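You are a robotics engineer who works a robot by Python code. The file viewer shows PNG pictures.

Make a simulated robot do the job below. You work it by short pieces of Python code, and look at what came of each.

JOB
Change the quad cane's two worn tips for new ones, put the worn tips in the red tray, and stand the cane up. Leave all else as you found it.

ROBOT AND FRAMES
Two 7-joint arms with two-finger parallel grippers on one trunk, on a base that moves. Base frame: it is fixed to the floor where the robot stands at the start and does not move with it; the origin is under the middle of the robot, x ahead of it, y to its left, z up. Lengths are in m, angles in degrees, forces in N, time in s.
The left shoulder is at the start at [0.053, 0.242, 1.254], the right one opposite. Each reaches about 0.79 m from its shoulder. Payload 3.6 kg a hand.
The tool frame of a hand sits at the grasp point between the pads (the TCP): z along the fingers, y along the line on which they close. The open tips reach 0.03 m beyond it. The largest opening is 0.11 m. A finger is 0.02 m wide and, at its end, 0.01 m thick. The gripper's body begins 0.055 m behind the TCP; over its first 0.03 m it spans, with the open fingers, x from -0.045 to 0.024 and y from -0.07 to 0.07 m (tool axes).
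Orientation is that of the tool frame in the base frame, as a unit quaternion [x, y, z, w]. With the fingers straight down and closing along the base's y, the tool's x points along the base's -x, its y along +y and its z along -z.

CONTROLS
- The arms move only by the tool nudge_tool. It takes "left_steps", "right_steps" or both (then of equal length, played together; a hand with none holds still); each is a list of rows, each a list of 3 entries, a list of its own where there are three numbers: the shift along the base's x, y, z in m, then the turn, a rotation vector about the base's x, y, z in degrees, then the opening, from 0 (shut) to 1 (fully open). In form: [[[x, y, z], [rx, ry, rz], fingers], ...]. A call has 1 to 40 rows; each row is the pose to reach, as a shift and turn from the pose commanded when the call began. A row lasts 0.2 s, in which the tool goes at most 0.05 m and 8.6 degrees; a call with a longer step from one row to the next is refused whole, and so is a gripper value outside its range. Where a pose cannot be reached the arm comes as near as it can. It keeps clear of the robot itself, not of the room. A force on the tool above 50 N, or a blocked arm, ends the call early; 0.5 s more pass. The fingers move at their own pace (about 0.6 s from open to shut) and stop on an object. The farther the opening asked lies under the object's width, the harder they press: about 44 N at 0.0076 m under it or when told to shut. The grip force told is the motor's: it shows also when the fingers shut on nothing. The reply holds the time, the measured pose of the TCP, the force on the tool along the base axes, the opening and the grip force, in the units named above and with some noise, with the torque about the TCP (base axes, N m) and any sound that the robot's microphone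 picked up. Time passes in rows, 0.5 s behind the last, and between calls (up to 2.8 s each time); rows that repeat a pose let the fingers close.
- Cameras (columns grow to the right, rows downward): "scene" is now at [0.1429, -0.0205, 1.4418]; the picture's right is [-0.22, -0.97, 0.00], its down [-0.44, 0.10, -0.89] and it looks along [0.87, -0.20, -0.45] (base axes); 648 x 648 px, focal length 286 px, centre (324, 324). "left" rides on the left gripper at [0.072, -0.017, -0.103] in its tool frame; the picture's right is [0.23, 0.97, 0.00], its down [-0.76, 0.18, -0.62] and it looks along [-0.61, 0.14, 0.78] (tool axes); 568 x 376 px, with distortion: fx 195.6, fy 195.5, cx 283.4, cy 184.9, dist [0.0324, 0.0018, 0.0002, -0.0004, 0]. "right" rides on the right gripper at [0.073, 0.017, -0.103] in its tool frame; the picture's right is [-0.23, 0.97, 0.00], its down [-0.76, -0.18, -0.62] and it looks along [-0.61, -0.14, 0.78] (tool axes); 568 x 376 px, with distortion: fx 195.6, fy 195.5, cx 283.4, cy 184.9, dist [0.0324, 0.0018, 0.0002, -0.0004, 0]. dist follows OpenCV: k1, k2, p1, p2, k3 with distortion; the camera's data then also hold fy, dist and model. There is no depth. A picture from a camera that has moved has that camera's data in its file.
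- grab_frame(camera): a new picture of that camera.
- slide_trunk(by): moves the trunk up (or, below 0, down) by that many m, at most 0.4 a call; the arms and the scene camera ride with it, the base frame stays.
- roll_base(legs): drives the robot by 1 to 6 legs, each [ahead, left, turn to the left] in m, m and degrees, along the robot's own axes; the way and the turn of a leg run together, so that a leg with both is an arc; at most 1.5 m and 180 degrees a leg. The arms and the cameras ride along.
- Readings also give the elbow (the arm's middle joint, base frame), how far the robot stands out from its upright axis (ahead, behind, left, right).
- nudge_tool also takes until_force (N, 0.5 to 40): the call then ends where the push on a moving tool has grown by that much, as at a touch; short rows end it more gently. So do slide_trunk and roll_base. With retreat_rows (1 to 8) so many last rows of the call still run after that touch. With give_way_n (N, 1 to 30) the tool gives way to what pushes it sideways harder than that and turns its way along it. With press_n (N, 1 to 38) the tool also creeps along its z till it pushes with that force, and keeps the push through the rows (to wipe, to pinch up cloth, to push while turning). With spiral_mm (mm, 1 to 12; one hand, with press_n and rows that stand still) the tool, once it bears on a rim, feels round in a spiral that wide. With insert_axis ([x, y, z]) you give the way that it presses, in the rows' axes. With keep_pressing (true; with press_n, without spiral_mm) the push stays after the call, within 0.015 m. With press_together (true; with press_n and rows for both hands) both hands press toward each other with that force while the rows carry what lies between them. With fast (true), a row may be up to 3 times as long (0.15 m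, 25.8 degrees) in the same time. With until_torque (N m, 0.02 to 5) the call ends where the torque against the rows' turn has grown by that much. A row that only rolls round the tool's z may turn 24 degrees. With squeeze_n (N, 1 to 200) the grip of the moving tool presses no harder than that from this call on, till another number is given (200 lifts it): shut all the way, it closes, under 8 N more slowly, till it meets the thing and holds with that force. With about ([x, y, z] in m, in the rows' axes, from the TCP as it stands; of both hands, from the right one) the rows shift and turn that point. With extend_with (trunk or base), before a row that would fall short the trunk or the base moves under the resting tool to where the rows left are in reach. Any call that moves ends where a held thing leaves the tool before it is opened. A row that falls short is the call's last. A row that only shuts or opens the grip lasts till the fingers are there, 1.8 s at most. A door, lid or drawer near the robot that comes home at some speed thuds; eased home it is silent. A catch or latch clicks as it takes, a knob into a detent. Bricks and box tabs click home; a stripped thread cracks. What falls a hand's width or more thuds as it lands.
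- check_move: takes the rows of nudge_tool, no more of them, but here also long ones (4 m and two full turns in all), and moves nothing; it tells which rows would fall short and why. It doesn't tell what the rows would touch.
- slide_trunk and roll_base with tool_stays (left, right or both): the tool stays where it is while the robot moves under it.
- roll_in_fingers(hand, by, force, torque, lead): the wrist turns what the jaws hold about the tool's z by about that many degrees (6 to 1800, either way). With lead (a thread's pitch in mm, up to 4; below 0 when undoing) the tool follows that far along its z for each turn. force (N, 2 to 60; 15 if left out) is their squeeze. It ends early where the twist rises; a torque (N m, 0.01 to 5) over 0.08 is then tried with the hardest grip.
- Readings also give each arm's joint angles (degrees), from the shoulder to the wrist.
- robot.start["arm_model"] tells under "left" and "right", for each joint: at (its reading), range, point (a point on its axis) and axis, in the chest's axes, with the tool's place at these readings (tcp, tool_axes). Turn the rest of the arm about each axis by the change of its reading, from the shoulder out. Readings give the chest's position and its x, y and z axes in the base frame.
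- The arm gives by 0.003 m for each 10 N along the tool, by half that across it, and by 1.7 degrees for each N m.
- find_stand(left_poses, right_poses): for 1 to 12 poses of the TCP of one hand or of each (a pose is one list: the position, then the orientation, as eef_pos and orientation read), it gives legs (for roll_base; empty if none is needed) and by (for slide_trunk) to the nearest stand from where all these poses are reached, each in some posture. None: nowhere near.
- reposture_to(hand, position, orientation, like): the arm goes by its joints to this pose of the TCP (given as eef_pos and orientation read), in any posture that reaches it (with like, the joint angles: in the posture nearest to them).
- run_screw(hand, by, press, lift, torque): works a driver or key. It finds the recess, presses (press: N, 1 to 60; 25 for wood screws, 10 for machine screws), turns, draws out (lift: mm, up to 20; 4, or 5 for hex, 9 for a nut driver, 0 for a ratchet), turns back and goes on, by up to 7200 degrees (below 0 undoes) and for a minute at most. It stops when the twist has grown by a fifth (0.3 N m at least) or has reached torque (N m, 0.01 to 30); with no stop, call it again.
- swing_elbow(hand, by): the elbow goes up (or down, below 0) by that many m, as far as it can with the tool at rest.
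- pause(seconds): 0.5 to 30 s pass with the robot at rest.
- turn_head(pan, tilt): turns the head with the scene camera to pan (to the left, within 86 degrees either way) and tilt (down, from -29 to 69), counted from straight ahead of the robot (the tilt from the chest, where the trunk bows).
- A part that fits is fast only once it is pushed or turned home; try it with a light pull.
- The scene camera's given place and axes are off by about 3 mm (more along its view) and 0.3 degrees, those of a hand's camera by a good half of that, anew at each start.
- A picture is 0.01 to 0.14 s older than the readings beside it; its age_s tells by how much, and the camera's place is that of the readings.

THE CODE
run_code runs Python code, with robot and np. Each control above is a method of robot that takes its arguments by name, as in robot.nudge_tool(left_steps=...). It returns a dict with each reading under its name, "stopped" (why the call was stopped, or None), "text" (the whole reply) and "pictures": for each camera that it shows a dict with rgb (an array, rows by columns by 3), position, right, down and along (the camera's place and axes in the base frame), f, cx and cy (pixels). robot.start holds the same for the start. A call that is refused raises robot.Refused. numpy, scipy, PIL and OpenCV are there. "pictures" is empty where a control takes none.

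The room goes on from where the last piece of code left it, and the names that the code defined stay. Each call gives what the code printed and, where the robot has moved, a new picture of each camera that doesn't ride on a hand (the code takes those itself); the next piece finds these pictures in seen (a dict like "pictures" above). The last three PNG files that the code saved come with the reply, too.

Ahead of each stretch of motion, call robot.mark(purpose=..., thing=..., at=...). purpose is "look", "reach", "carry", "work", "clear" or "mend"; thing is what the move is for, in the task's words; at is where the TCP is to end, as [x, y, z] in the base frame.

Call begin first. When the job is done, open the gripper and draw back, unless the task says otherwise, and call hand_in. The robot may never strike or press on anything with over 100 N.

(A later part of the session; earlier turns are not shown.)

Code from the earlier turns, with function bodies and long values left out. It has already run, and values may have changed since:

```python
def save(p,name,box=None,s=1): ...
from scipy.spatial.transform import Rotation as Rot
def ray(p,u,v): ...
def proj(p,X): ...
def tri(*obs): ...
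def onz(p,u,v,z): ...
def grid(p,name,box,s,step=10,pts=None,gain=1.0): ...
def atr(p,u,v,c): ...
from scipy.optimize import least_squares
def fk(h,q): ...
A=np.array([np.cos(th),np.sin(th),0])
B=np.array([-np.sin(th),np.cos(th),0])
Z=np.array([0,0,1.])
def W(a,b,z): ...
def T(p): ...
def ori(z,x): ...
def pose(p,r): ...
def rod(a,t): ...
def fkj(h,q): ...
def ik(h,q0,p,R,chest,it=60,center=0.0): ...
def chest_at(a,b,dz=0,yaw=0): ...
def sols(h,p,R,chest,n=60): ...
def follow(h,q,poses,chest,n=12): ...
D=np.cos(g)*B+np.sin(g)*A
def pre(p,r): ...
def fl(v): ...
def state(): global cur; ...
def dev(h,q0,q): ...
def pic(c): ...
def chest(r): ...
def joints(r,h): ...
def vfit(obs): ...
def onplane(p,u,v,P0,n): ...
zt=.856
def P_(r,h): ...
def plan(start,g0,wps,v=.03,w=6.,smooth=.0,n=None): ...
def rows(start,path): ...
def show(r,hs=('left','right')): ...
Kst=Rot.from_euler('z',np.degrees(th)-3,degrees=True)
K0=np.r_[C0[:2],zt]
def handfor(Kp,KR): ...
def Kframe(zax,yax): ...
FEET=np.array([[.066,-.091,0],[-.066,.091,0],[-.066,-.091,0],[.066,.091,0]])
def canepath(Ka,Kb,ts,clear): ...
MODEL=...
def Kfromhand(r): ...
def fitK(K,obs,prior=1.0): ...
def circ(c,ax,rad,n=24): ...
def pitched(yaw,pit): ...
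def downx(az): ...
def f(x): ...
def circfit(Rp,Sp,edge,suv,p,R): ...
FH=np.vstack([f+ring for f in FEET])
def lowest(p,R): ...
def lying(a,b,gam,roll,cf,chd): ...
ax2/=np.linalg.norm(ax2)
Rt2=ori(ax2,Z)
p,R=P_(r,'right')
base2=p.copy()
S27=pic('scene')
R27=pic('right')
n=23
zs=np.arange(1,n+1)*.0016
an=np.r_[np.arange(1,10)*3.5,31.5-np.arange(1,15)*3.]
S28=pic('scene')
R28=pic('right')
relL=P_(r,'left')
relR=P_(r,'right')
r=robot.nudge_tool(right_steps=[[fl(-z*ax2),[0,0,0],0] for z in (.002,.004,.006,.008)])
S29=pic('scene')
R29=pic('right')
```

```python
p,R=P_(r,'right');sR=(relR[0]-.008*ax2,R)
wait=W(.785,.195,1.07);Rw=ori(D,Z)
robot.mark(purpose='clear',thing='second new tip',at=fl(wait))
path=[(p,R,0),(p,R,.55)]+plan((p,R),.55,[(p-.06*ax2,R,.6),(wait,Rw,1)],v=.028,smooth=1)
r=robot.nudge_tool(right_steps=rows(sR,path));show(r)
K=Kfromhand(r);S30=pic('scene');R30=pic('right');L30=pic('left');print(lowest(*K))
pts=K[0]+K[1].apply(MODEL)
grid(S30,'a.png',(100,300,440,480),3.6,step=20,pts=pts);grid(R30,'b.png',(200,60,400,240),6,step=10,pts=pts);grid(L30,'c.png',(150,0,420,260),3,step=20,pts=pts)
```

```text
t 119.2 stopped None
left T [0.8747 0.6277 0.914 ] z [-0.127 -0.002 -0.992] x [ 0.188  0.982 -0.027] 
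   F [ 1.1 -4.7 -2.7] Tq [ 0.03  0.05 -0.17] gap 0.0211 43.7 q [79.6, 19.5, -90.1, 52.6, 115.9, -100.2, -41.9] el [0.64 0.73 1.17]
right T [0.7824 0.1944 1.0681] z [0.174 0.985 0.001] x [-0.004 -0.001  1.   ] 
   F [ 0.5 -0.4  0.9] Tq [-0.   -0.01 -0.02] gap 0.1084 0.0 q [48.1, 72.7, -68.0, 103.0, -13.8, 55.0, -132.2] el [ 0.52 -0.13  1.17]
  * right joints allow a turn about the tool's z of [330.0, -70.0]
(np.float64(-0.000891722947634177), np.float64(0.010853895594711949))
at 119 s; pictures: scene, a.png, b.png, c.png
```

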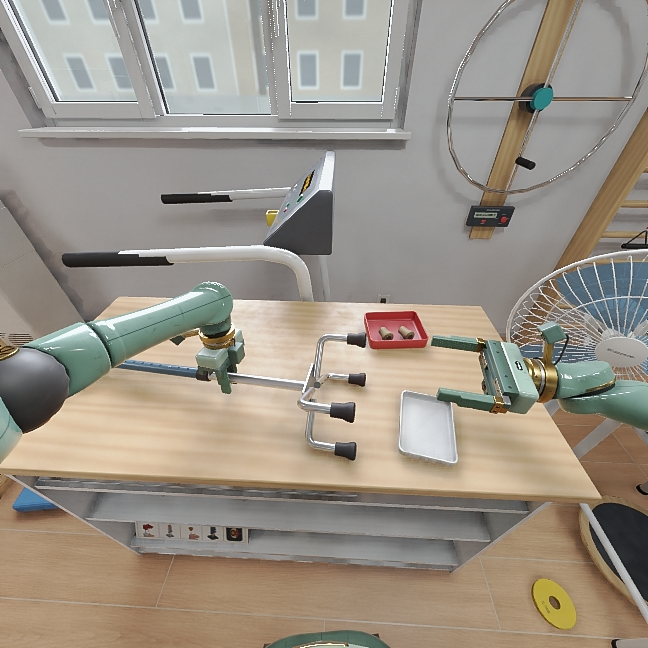

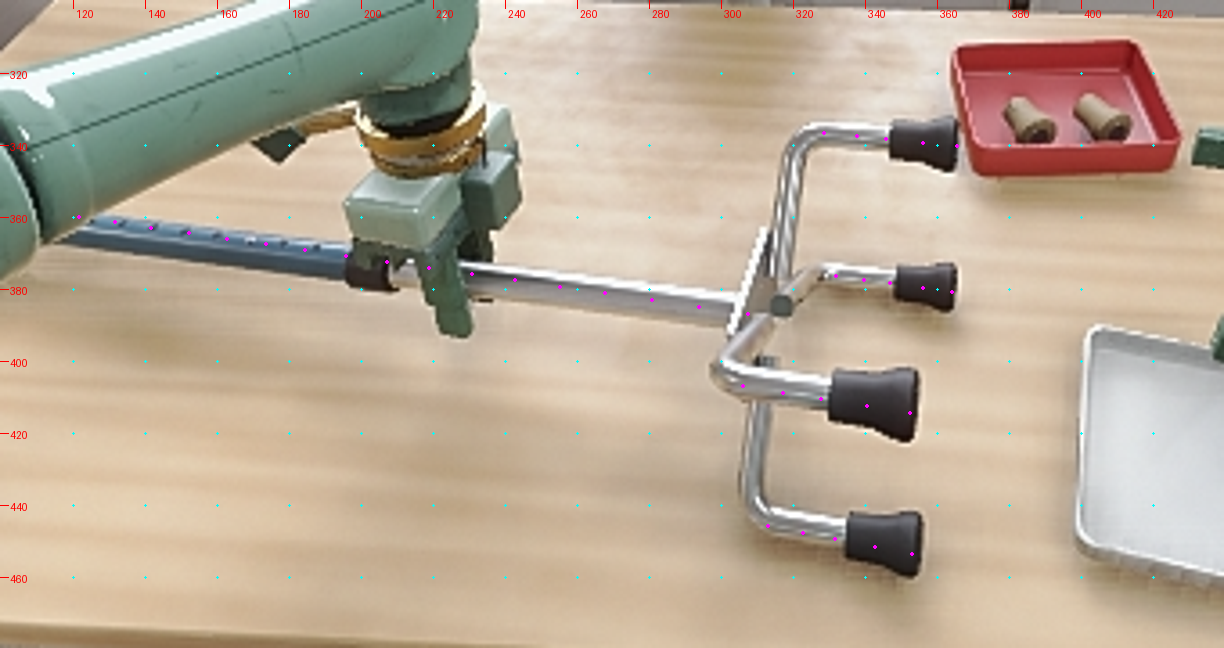

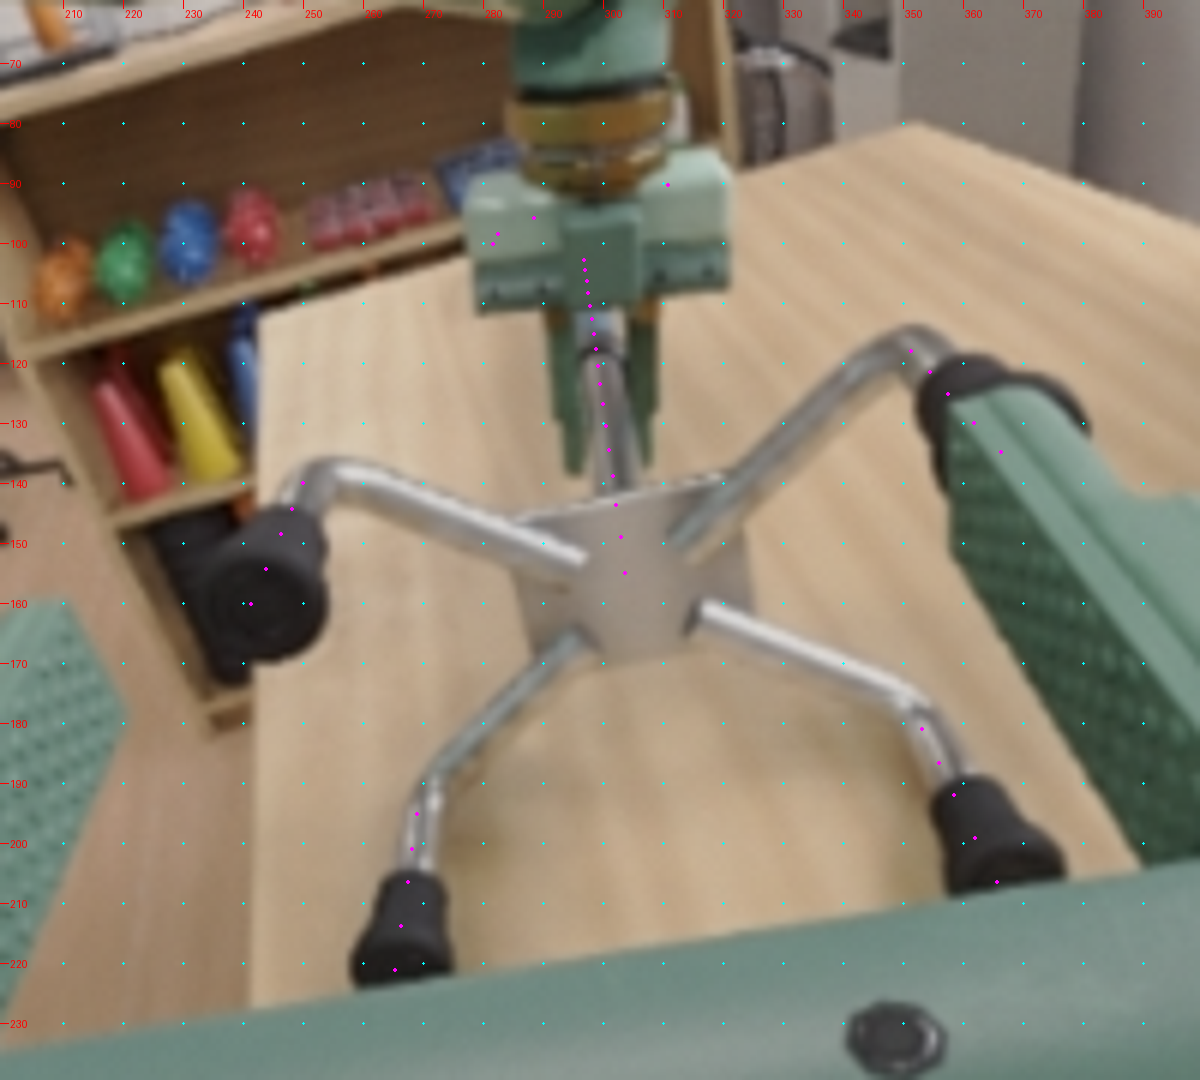

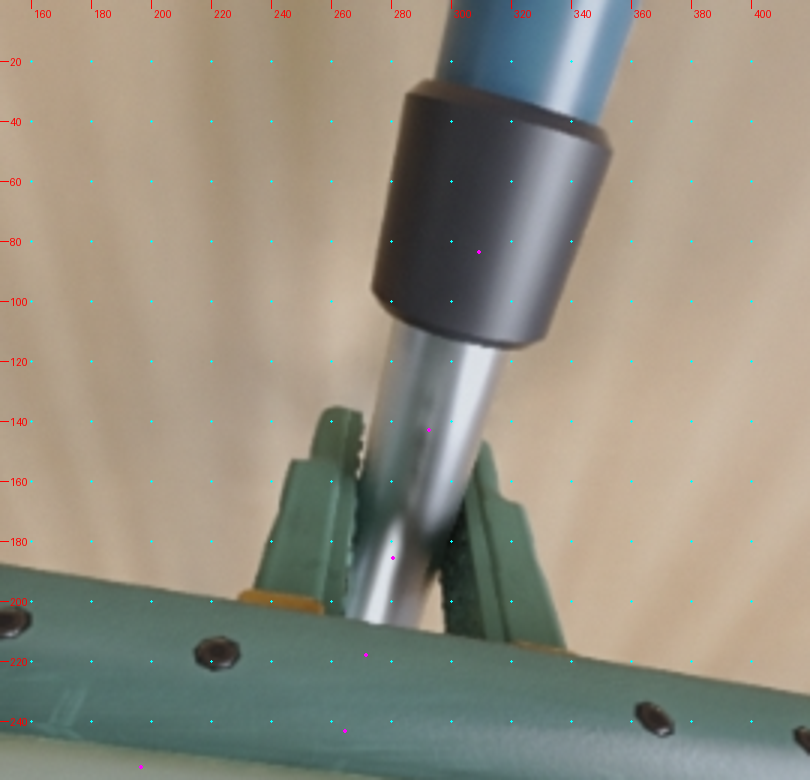

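```python
Kc=lying(.823,.342,10.2,90,0,0)
pL,RL=P_(r,'left');Gp=Kc[1].inv().apply(pL-Kc[0]);GR=Kc[1].inv()*RL;print(Gp,GR.as_matrix().T)
spec=[(.823,.342,10.2,88,.012,.001),(.823,.342,10.0,80,.015,.001),(.823,.342,9.5,65,.016,.001),(.823,.342,8.7,50,.016,.002),(.823,.342,7.7,35,.016,.004),(.823,.342,6.8,22,.018,.01),(.823,.342,6,10,.022,.025),(.823,.344,5,2,.027,.06)]
Ks=[lying(*s_) for s_ in spec]
HULL=np.vstack([FH,FH-[0,0,.005],[[0,.087,.72]]])
Kend=(K0+W(.01,.005,0),Kst)
up=canepath(Ks[-1],Kend,np.linspace(0,1,11)[1:],[.03]*9+[.022])
sL=(relL[0],RL)
seq=[(*handfor(*k),0) for k in Ks]
path=plan(sL,0,seq+up,v=.025,w=5.3,smooth=.7);print(len(path))
if len(path)>40:
    p1=plan(sL,0,seq,v=.015,w=5,smooth=.7);p2=plan(p1[-1][:2],0,up,v=.025,w=4.5,smooth=.8)
else: p1,p2=path,None
ck=robot.check_move(left_steps=rows(sL,seq+up))['text'];print(ck,len(p1))
follow('left',np.array(r['left_joint angles']),[sL]+[x[:2] for x in (seq+up)[1::2]],chest(r),4)
if ck.startswith('every'):
    robot.mark(purpose='carry',thing='quad cane',at=fl(handfor(*Kend)[0]))
    r=robot.nudge_tool(left_steps=rows(sL,p1));show(r,['left']);cmdL=p1[-1][:2];print(T(cmdL[0]))
    K=Kfromhand(r);S31=pic('scene');R31=pic('right');print(lowest(*K))
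    pts=K[0]+K[1].apply(MODEL)
    grid(S31,'a.png',(0,240,480,540),2.6,step=40,pts=pts);grid(R31,'b.png',(120,30,440,240),3.8,step=20,pts=pts)
```

```text
[ 0.0004 -0.0003  0.2915] [[-0.0579 -0.0113  0.9983]
 [ 0.1254 -0.9921 -0.0039]
 [ 0.9904  0.1249  0.0589]]
44
every row is in reach 24
    [ 78.  29. -85.  70. 107. -93. -37.] [0.62 0.78 1.17] err 0.0000 margin 43
    [ 71.  44. -81. 100.  69. -71. -20.] [0.56 0.85 1.16] err 0.0000 margin 44
    [ 54.  49. -74. 112.  20. -62.   3.] [0.51 0.87 1.11] err 0.0000 margin 32
    [ 42.  48. -70. 113. -15. -63.  17.] [0.48 0.86 1.08] err 0.0000 margin 30
    [ 52.  51. -69. 124.   1. -75.  -5.] [0.5  0.87 1.11] err 0.0000 margin 20
    [ 61.  47. -69. 129.  13. -89. -22.] [0.53 0.86 1.13] err 0.0000 margin 15
    [  66.   37.  -71.  130.   19. -104.  -37.] [0.58 0.82 1.13] err 0.0000 margin 14
    [  69.   25.  -76.  126.   19. -116.  -50.] [0.61 0.76 1.13] err 0.0000 margin 14
    [  68.   13.  -84.  117.   13. -122.  -60.] [0.63 0.7  1.11] err 0.0000 margin 18
t 124.4 stopped None
left T [0.8491 0.6319 0.9943] z [ 0.987 -0.035 -0.158] x [0.039 0.999 0.018] 
   F [-0.  -1.1 -9.2] Tq [-0.84  0.18 -0.06] gap 0.0214 43.6 q [46.6, 49.0, -75.4, 113.0, -15.6, -64.2, 21.3] el [0.49 0.86 1.09]
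  * left joints allow a turn about the tool's z of [240.0, -260.0]
[0.8488 0.6343 0.9972]
(np.float64(0.026592053354801304), np.float64(0.0535200707346869))
at 124 s; pictures: scene, a.png, b.png
```

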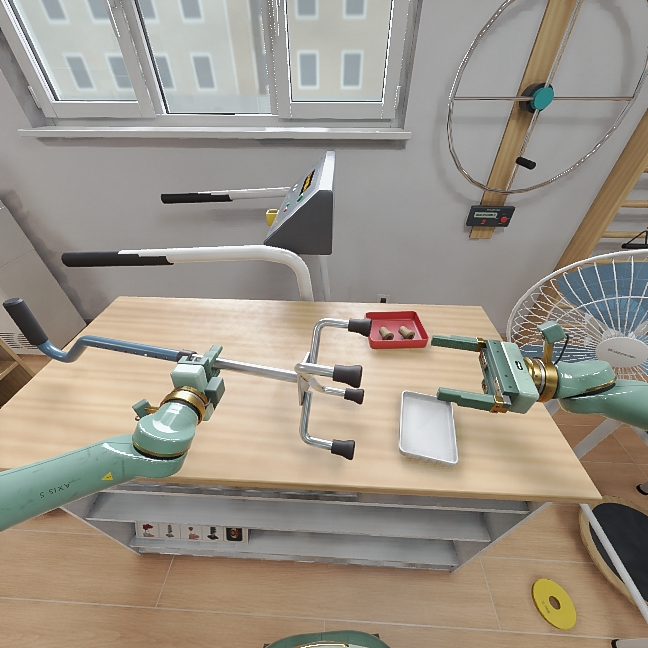

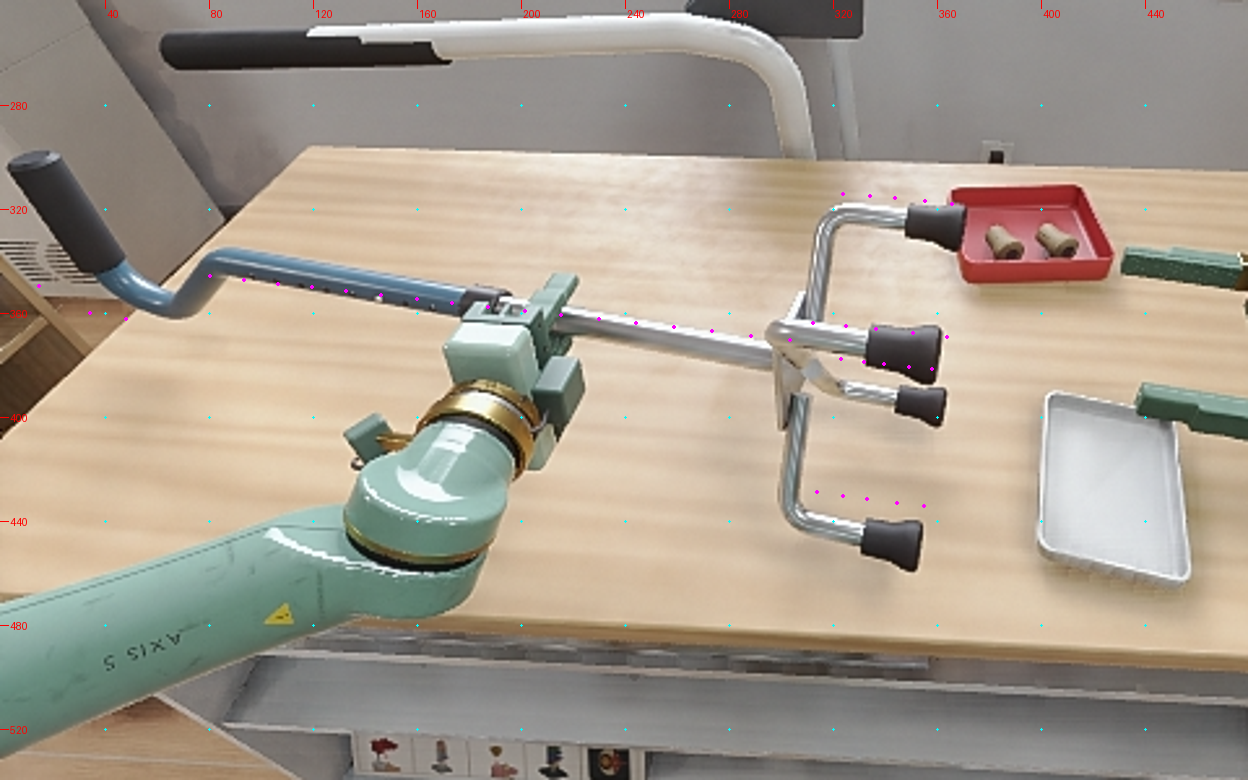

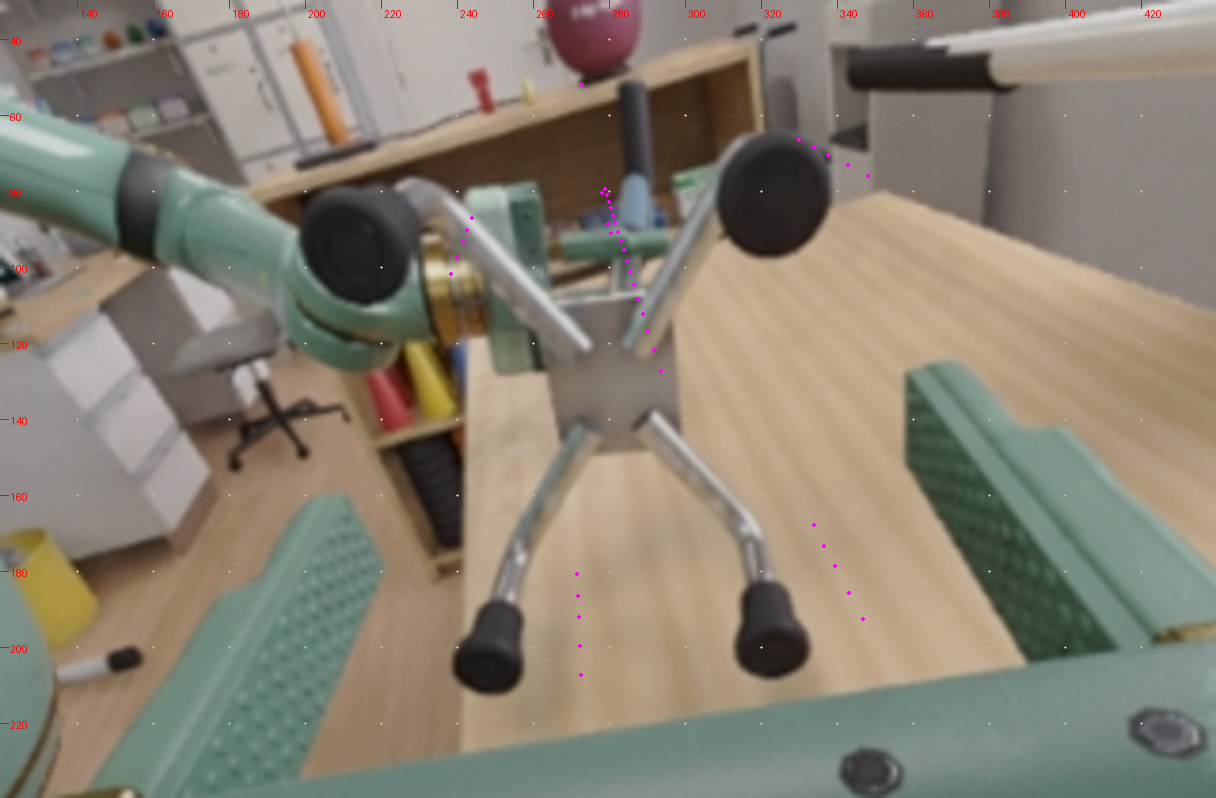

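```python
L31=pic('left')
def fitK2(K,obs,r):
    pL,RL=P_(r,'left')
    def f(x):
        R=Rot.from_rotvec(x[3:])*K[1];p=K[0]+x[:3];res=[]
        for pc,X,u,v,w in obs: res+=list(w*(proj(pc,p+R.apply(X))[0]-[u,v]))
        return np.r_[res,(p+R.apply(Gp)-pL)*500]
    s=least_squares(f,np.zeros(6));print('res',s.fun.round(1))
    return K[0]+s.x[:3],Rot.from_rotvec(s.x[3:])*K[1]
Kf=fitK2(K,[(S31,FEET[0],370.5,327.5,1),(S31,FEET[2],361.5,376.5,1),(S31,FEET[1],354.3,450,1),(S31,FEET[3],363.7,396.3,1),(R31,FEET[0],323.5,81,1),(R31,FEET[2],212.8,94.5,1),(R31,FEET[1],247.7,206,1),(R31,FEET[3],323,201,1),(R31,[0,-.074,.77],286,52,1),(S31,[0,-.074,.77],13,301,.5)],r)
print(T(Kf[0]),[T(v) for v in Kf[1].as_matrix().T])
pL,RL=P_(r,'left');Gp=Kf[1].inv().apply(pL-Kf[0]);GR=Kf[1].inv()*RL;print(Gp,GR.as_matrix().T)
up=canepath(Kf,Kend,np.linspace(0,1,11)[1:],[.033]*9+[.028])
p2=plan(cmdL,0,up,v=.025,w=4.5,smooth=.8)
ck=robot.check_move(left_steps=rows(cmdL,p2+[(p2[-1][0]-.035*Z,p2[-1][1],0)]))['text'];print(ck,len(p2))
if ck.startswith('every'):
    r=robot.nudge_tool(left_steps=rows(cmdL,p2));show(r,['left']);cmdL=p2[-1][:2];print(T(cmdL[0]))
    K=Kfromhand(r);S32=pic('scene');R32=pic('right');L32=pic('left');print(lowest(*K))
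    pts=K[0]+K[1].apply(MODEL)
    grid(S32,'a.png',(220,0,420,500),2.4,step=40,pts=pts);grid(R32,'b.png',(160,0,400,240),4.5,step=20,pts=pts)
```

```text
res [ 0.3 -0.9 -1.1  0.6 -1.4  1.3 -0.8  0.   1.3 -0.3 -0.4  0.2  0.1 -0.4
  0.8 -0.3 -0.2  0.4  0.7 -0.4 -3.  -1.2  0.3]
[0.7855 0.3416 1.0017] [array([ 0.973 , -0.2053, -0.1055]), array([-0.1083, -0.0023, -0.9941]), array([ 0.2038,  0.9787, -0.0245])]
[ 0.0031 -0.0002  0.2973] [[-0.1694 -0.0242  0.9853]
 [ 0.0536 -0.9984 -0.0154]
 [ 0.9841  0.0502  0.1704]]
every row is in reach 27
t 130.3 stopped None
left T [0.823  0.4245 1.1806] z [ 0.986 -0.004  0.166] x [-0.166 -0.01   0.986] 
   F [ 0.4  0.7 -9.4] Tq [-0.13 -0.04  0.04] gap 0.0213 44.4 q [76.6, 15.1, -93.2, 117.2, 10.8, -119.1, -52.5] el [0.64 0.71 1.15]
  * left joints allow a turn about the tool's z of [190.0, -230.0]
[0.8224 0.4253 1.1823]
(np.float64(0.030427376269158812), np.float64(0.7264062212007923))
at 130 s; pictures: scene, a.png, b.png
```

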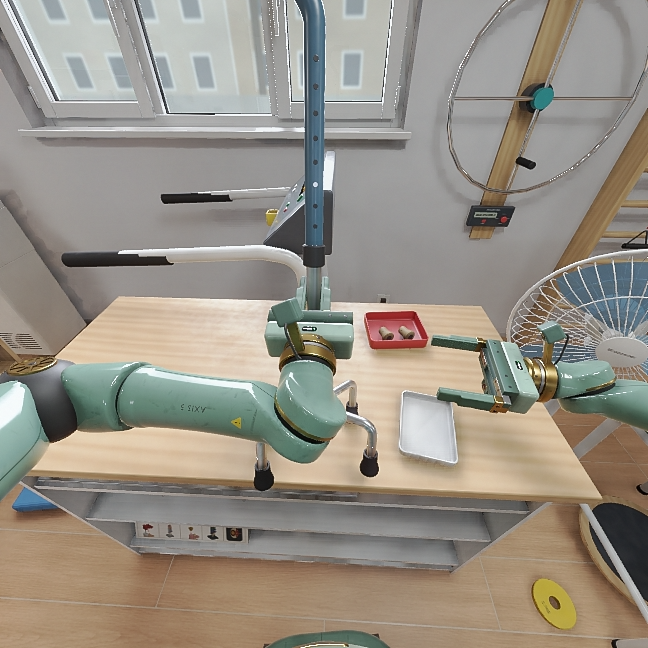

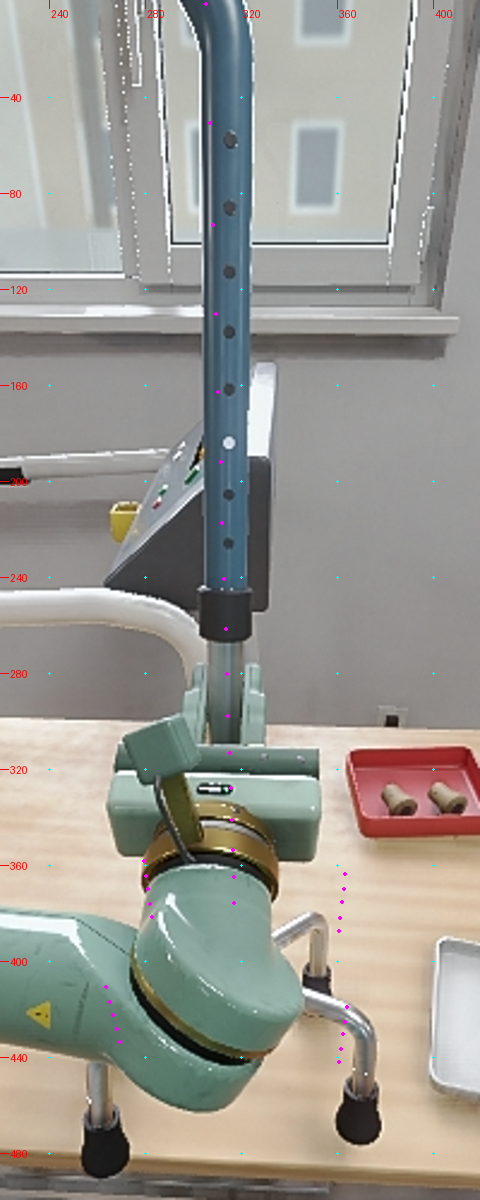

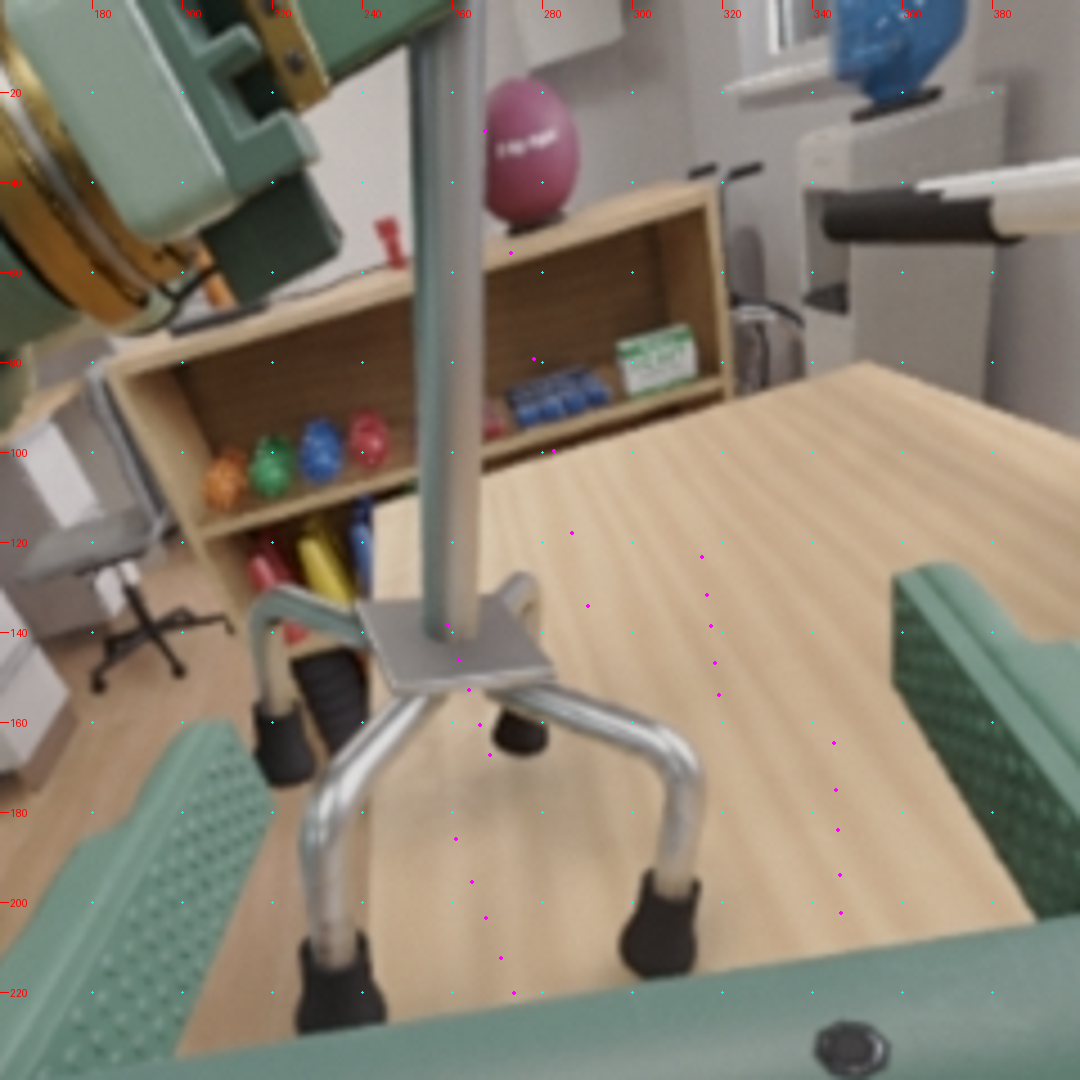

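```python
S33=pic('scene');R33=pic('right')
Kf=fitK2(K,[(S32,FEET[2]+[0,0,.004],369,467,1),(S32,FEET[1]+[0,0,.004],263.5,480.5,1),(R32,FEET[0]+[0,0,.004],306,210,1),(R32,FEET[1]+[0,0,.004],222.5,170.5,1),(R32,FEET[3]+[0,0,.004],275.3,163.5,1),(R32,[0,0,.108],259.7,140,1)],r)
print(T(Kf[0]),[T(v) for v in Kf[1].as_matrix().T],lowest(*Kf),[T(Kf[0]+Kf[1].apply(f)) for f in FEET])
pts=Kf[0]+Kf[1].apply(MODEL)
grid(S33,'a.png',(220,0,420,500),2.4,step=40,pts=pts);grid(R33,'b.png',(160,0,400,240),4.5,step=20,pts=pts)
```

```text
res [ 1.7  0.8 -0.1 -0.1  0.6 -0.8 -0.2 -1.6  0.4 -1.   0.   0.4 -0.   0.8
 -1.6]
[0.7316 0.4262 0.8943] [array([ 0.9393,  0.1848, -0.2892]), array([-0.1757,  0.9828,  0.0573]), array([ 0.2948, -0.003 ,  0.9556])] (np.float64(0.01281546018618962), np.float64(0.7103921021177492)) [array([0.8096, 0.349 , 0.87  ]), array([0.6536, 0.5034, 0.9186]), array([0.6856, 0.3246, 0.9082]), array([0.7776, 0.5278, 0.8804])]
at 130 s; pictures: a.png, b.png
```

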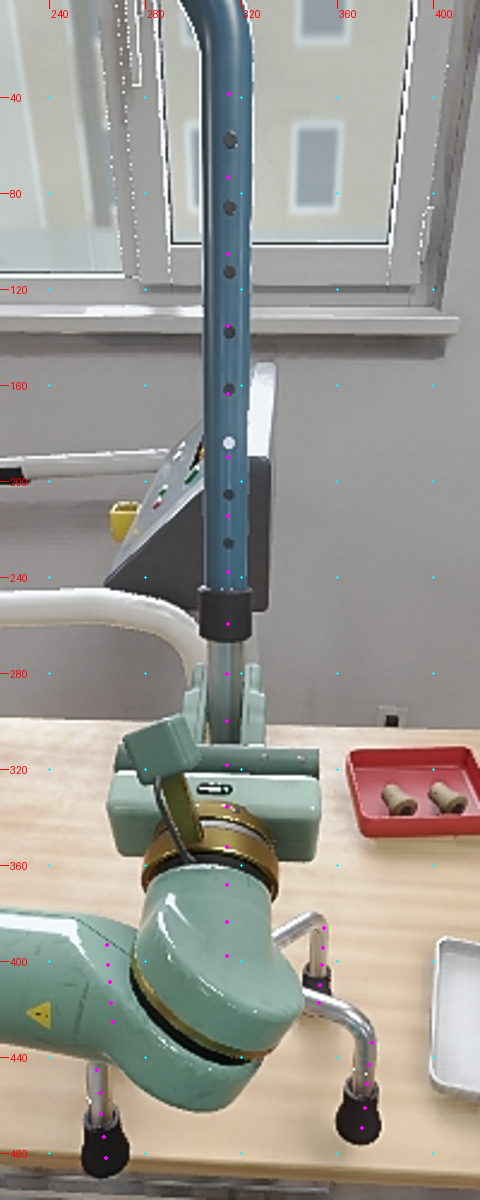

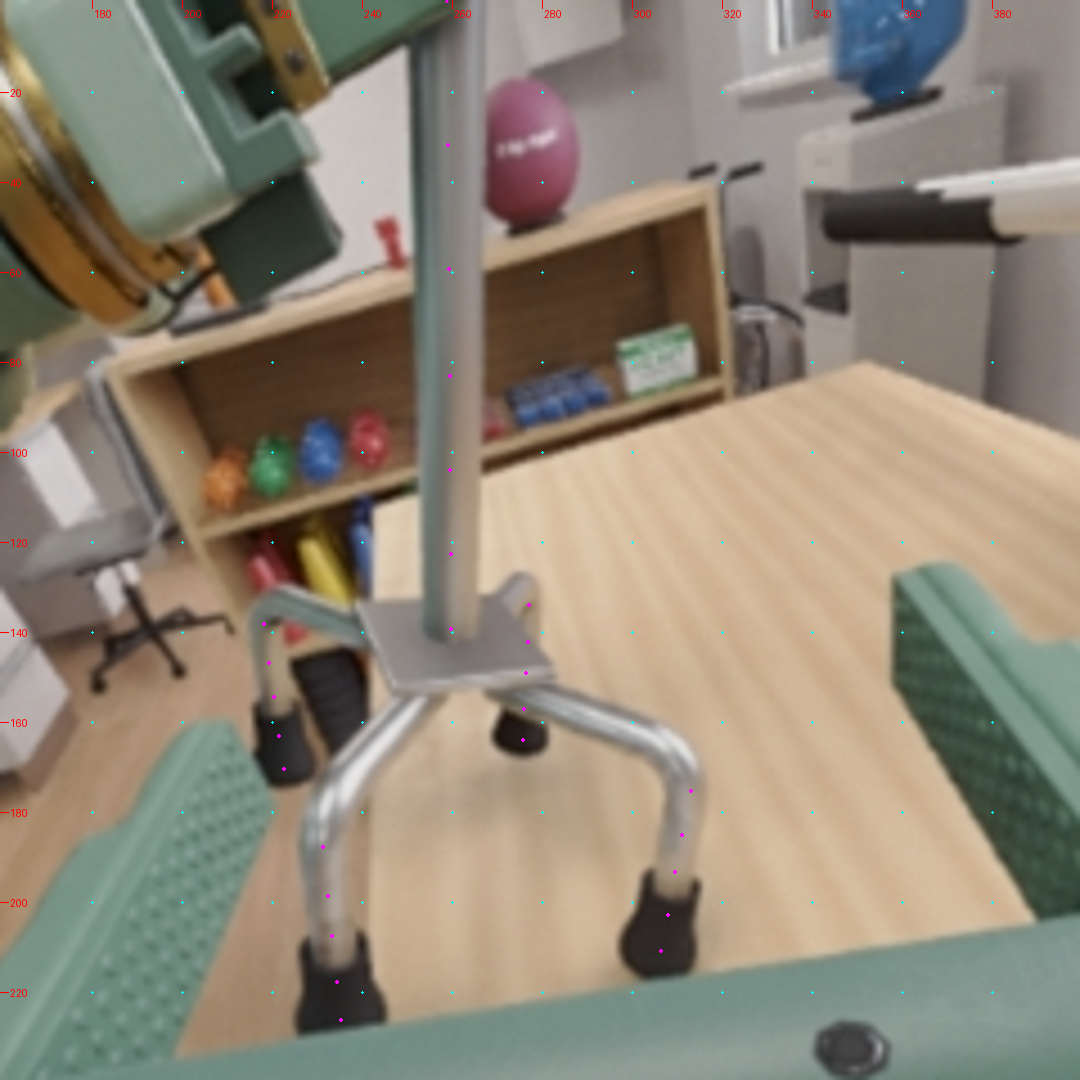

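```python
pL,RL=P_(r,'left');Gp=Kf[1].inv().apply(pL-Kf[0]);GR=Kf[1].inv()*RL
Kend=(K0+W(.012,.005,0),Rot.from_euler('z',2,degrees=True)*Kst)
up=canepath(Kf,Kend,np.linspace(0,1,5)[1:],[.018,.02,.018,.014])
p3=plan(cmdL,0,up,v=.02,w=3,smooth=.6)
ck=robot.check_move(left_steps=rows(cmdL,p3+[(p3[-1][0]-.025*Z,p3[-1][1],0),(p3[-1][0]-.02*Z-.06*A+.03*B,p3[-1][1],0)]))['text'];print(ck,len(p3))
if ck.startswith('every'):
    robot.mark(purpose='mend',thing='quad cane',at=fl(p3[-1][0]))
    r=robot.nudge_tool(left_steps=rows(cmdL,p3));show(r,['left']);cmdL=p3[-1][:2];print(T(cmdL[0]))
    K=Kfromhand(r);S34=pic('scene');R34=pic('right');print(lowest(*K))
    pts=K[0]+K[1].apply(MODEL)
    grid(S34,'a.png',(220,0,420,500),2.4,step=40,pts=pts);grid(R34,'b.png',(160,0,400,240),4.5,step=20,pts=pts)
```

```text
every row is in reach 10
t 132.4 stopped None
left T [0.8237 0.4232 1.1687] z [ 0.879 -0.187  0.44 ] x [-0.431  0.086  0.898] 
   F [-0.   0.6 -8.6] Tq [0.07 0.1  0.  ] gap 0.0213 44.5 q [81.5, 18.7, -107.8, 111.9, -14.5, -107.5, -38.5] el [0.64 0.74 1.17]
  * left joints allow a turn about the tool's z of [200.0, -280.0]
[0.8241 0.4242 1.1716]
(np.float64(0.015228953531378209), np.float64(0.7116128444632538))
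at 132 s; pictures: scene, a.png, b.png
```

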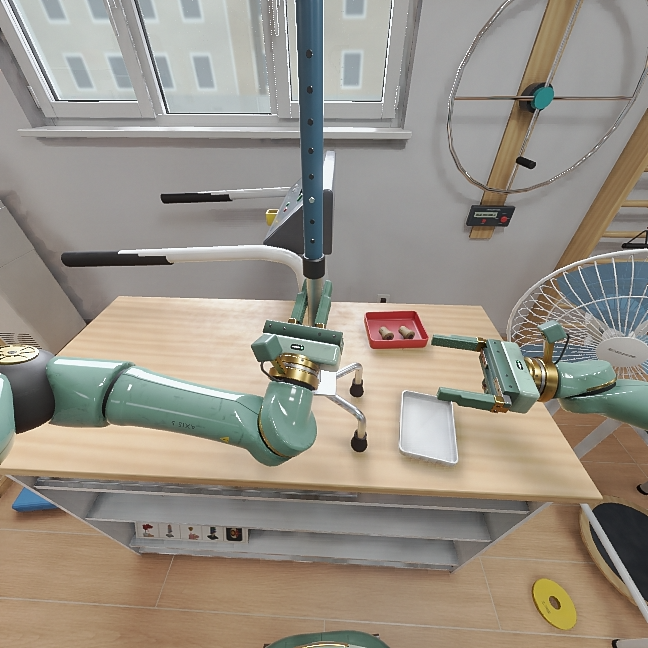

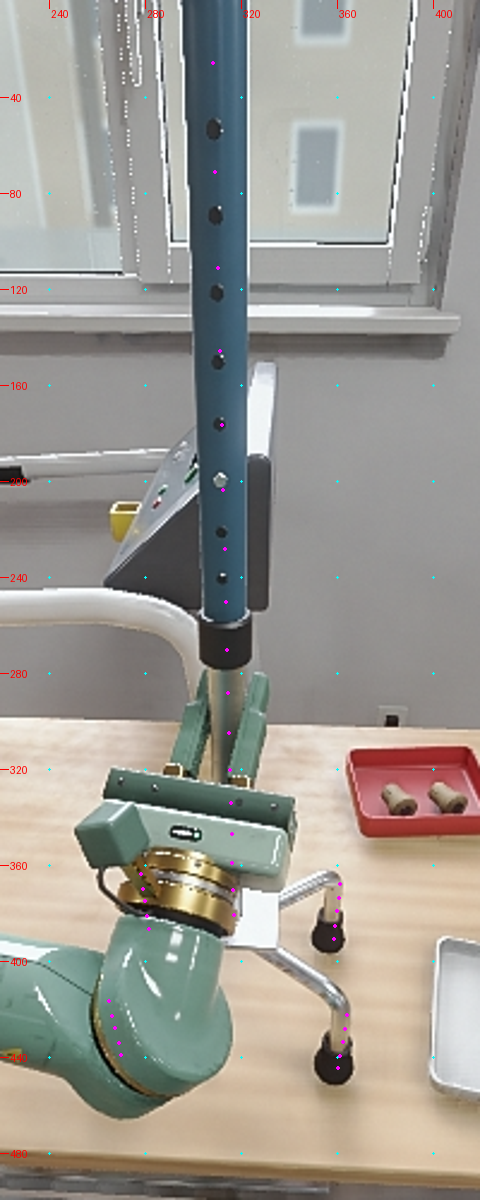

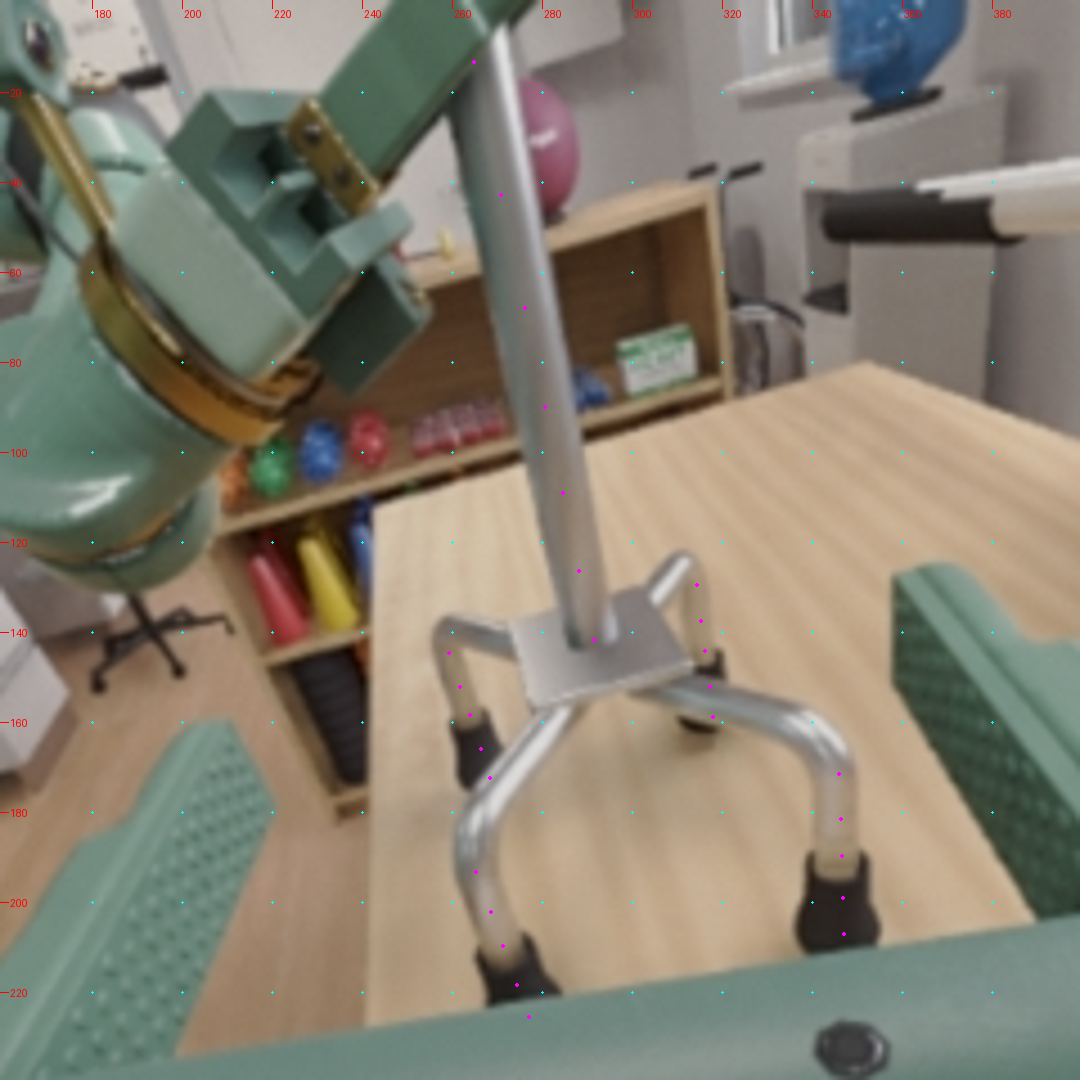

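```python
robot.mark(purpose='carry',thing='quad cane',at=fl(cmdL[0]-.014*Z))
r=robot.nudge_tool(left_steps=[[[0,0,-float(d)],[0,0,0],0] for d in [.003,.006,.009,.011,.013,.015,.017,.019,.021,.023,.025]],until_force=16);show(r,['left'])
K=Kfromhand(r);S35=pic('scene');R35=pic('right');print(lowest(*K))
c_=onz(R35,291,148,zt+.112);pts=np.array([[c_[0],c_[1],z] for z in np.arange(.97,1.45,.03)])
grid(S35,'a.png',(220,0,420,500),2.4,step=40,pts=K[0]+K[1].apply(MODEL));grid(R35,'b.png',(160,0,400,240),4.5,step=20,pts=K[0]+K[1].apply(MODEL));print(T(K[1].apply([0,0,1])))
```

```text
t 134.3 stopped stopped in row 7 (left hand): the force on the tool changed by as much as was asked; the commanded pose now lies on the row's line, as far along as the tool got
left T [0.8221 0.4244 1.1625] z [ 0.877 -0.184  0.444] x [-0.436  0.088  0.896] 
   F [-0.5  0.6 -5.9] Tq [-0.21 -0.1  -0.02] gap 0.0213 44.3 q [81.0, 18.5, -108.8, 111.2, -15.0, -108.3, -37.1] el [0.64 0.73 1.17]
  * left joints allow a turn about the tool's z of [200.0, -280.0]
  * stopped in row 7 (left hand) the force on the tool changed by as much as was asked; the commanded pose now lies on the row's line, as far along as the tool got
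(np.float64(0.009184934480090057), np.float64(0.7052306700912406))
[0.0061 0.0028 1.    ]
at 134 s; pictures: scene, a.png, b.png
```

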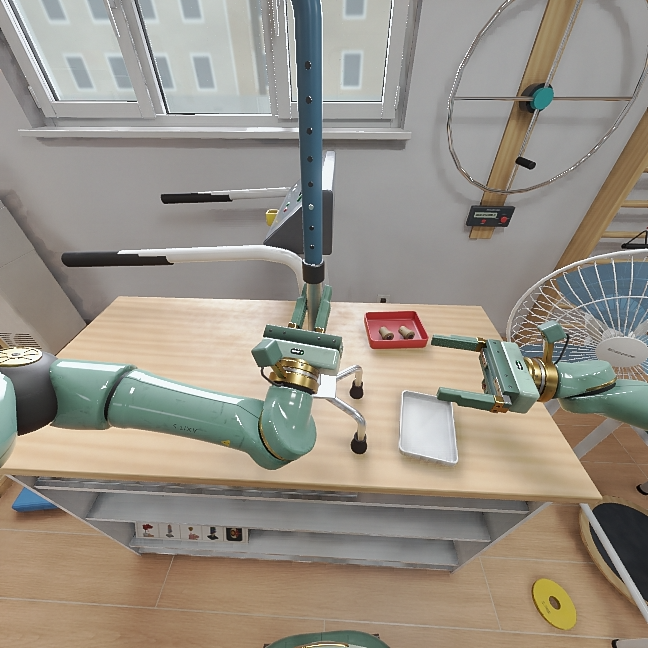

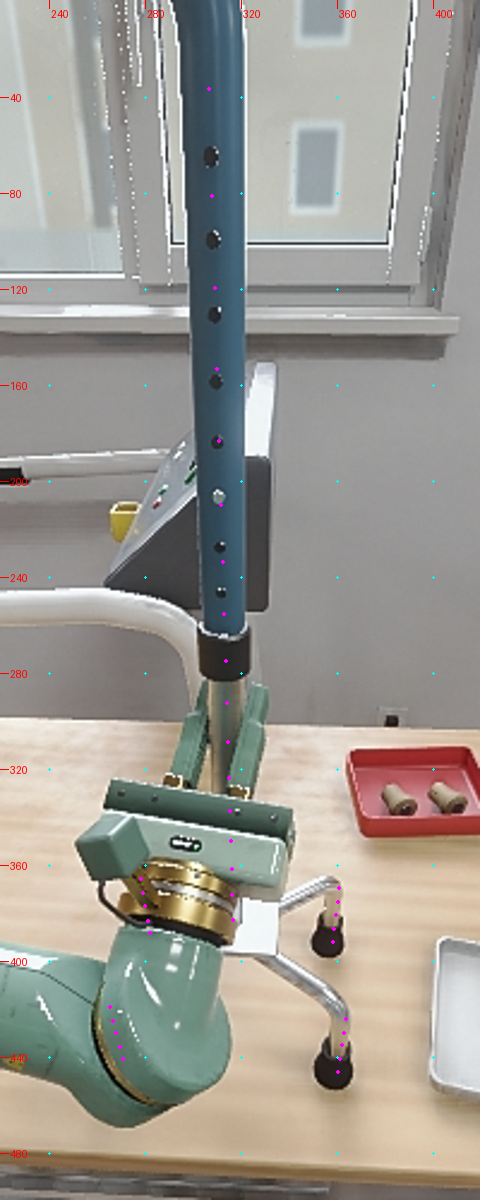

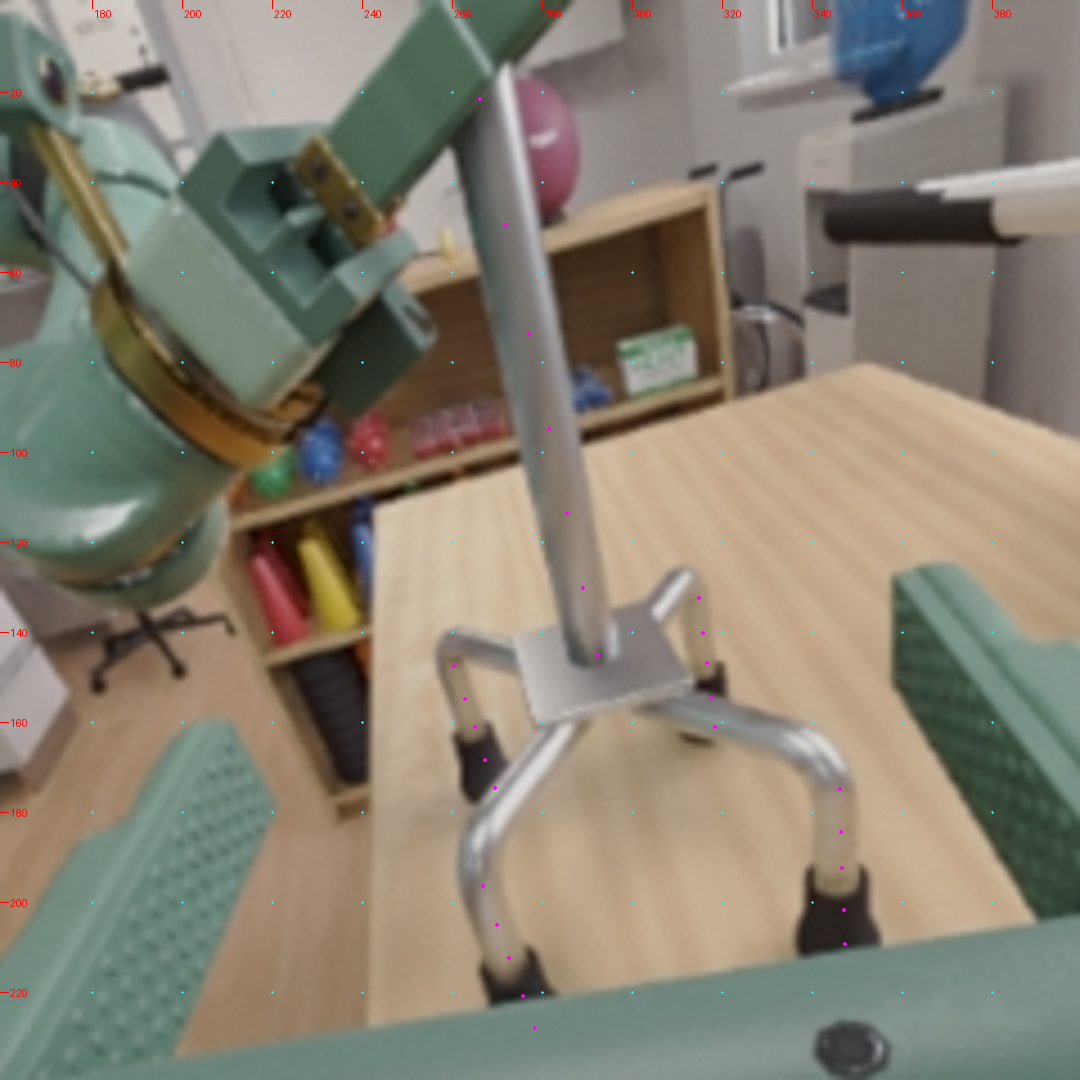

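```python
pL,RL=P_(r,'left');sL=(pL,RL);d0=pL-.003*Z
e1=W(.755,.441,1.155);e2=W(.725,.53,1.16)
path=[(pL-.002*Z,RL,0),(d0,RL,0),(d0,RL,.25),(d0,RL,.7)]+plan((d0,RL),.7,[(e1,pitched(-20,-8),1),(e2,pitched(-55,8),1)],v=.022,w=5,smooth=1)
ck=robot.check_move(left_steps=rows(sL,path))['text'];print(ck,len(path))
if ck.startswith('every'):
    robot.mark(purpose='clear',thing='quad cane',at=fl(e2))
    r=robot.nudge_tool(left_steps=rows(sL,path));show(r)
    S36=pic('scene');R36=pic('right');L36=pic('left')
    grid(S36,'a.png',(240,295,480,490),5,step=20);save(R36,'b.png',None,2);save(L36,'c.png',None,2)
```

```text
every row is in reach 20
t 139.4 stopped None
left T [0.7254 0.5288 1.1613] z [ 0.567 -0.811 -0.144] x [ 0.076 -0.122  0.99 ] 
   F [0.2 0.  0.4] Tq [0.02 0.02 0.  ] gap 0.1097 0.0 q [108.9, 66.2, -120.5, 137.2, -42.5, -14.9, -47.8] el [0.48 0.92 1.27]
right T [0.784  0.1955 1.0701] z [0.175 0.985 0.001] x [-0.005  0.     1.   ] 
   F [ 0.3 -0.1  0.3] Tq [ 0.03 -0.03  0.04] gap 0.1084 0.1 q [48.4, 73.0, -67.9, 103.4, -13.8, 54.8, -131.8] el [ 0.52 -0.13  1.18]
  * left joints allow a turn about the tool's z of [150.0, -340.0]
at 139 s; pictures: scene, a.png, b.png, c.png
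```

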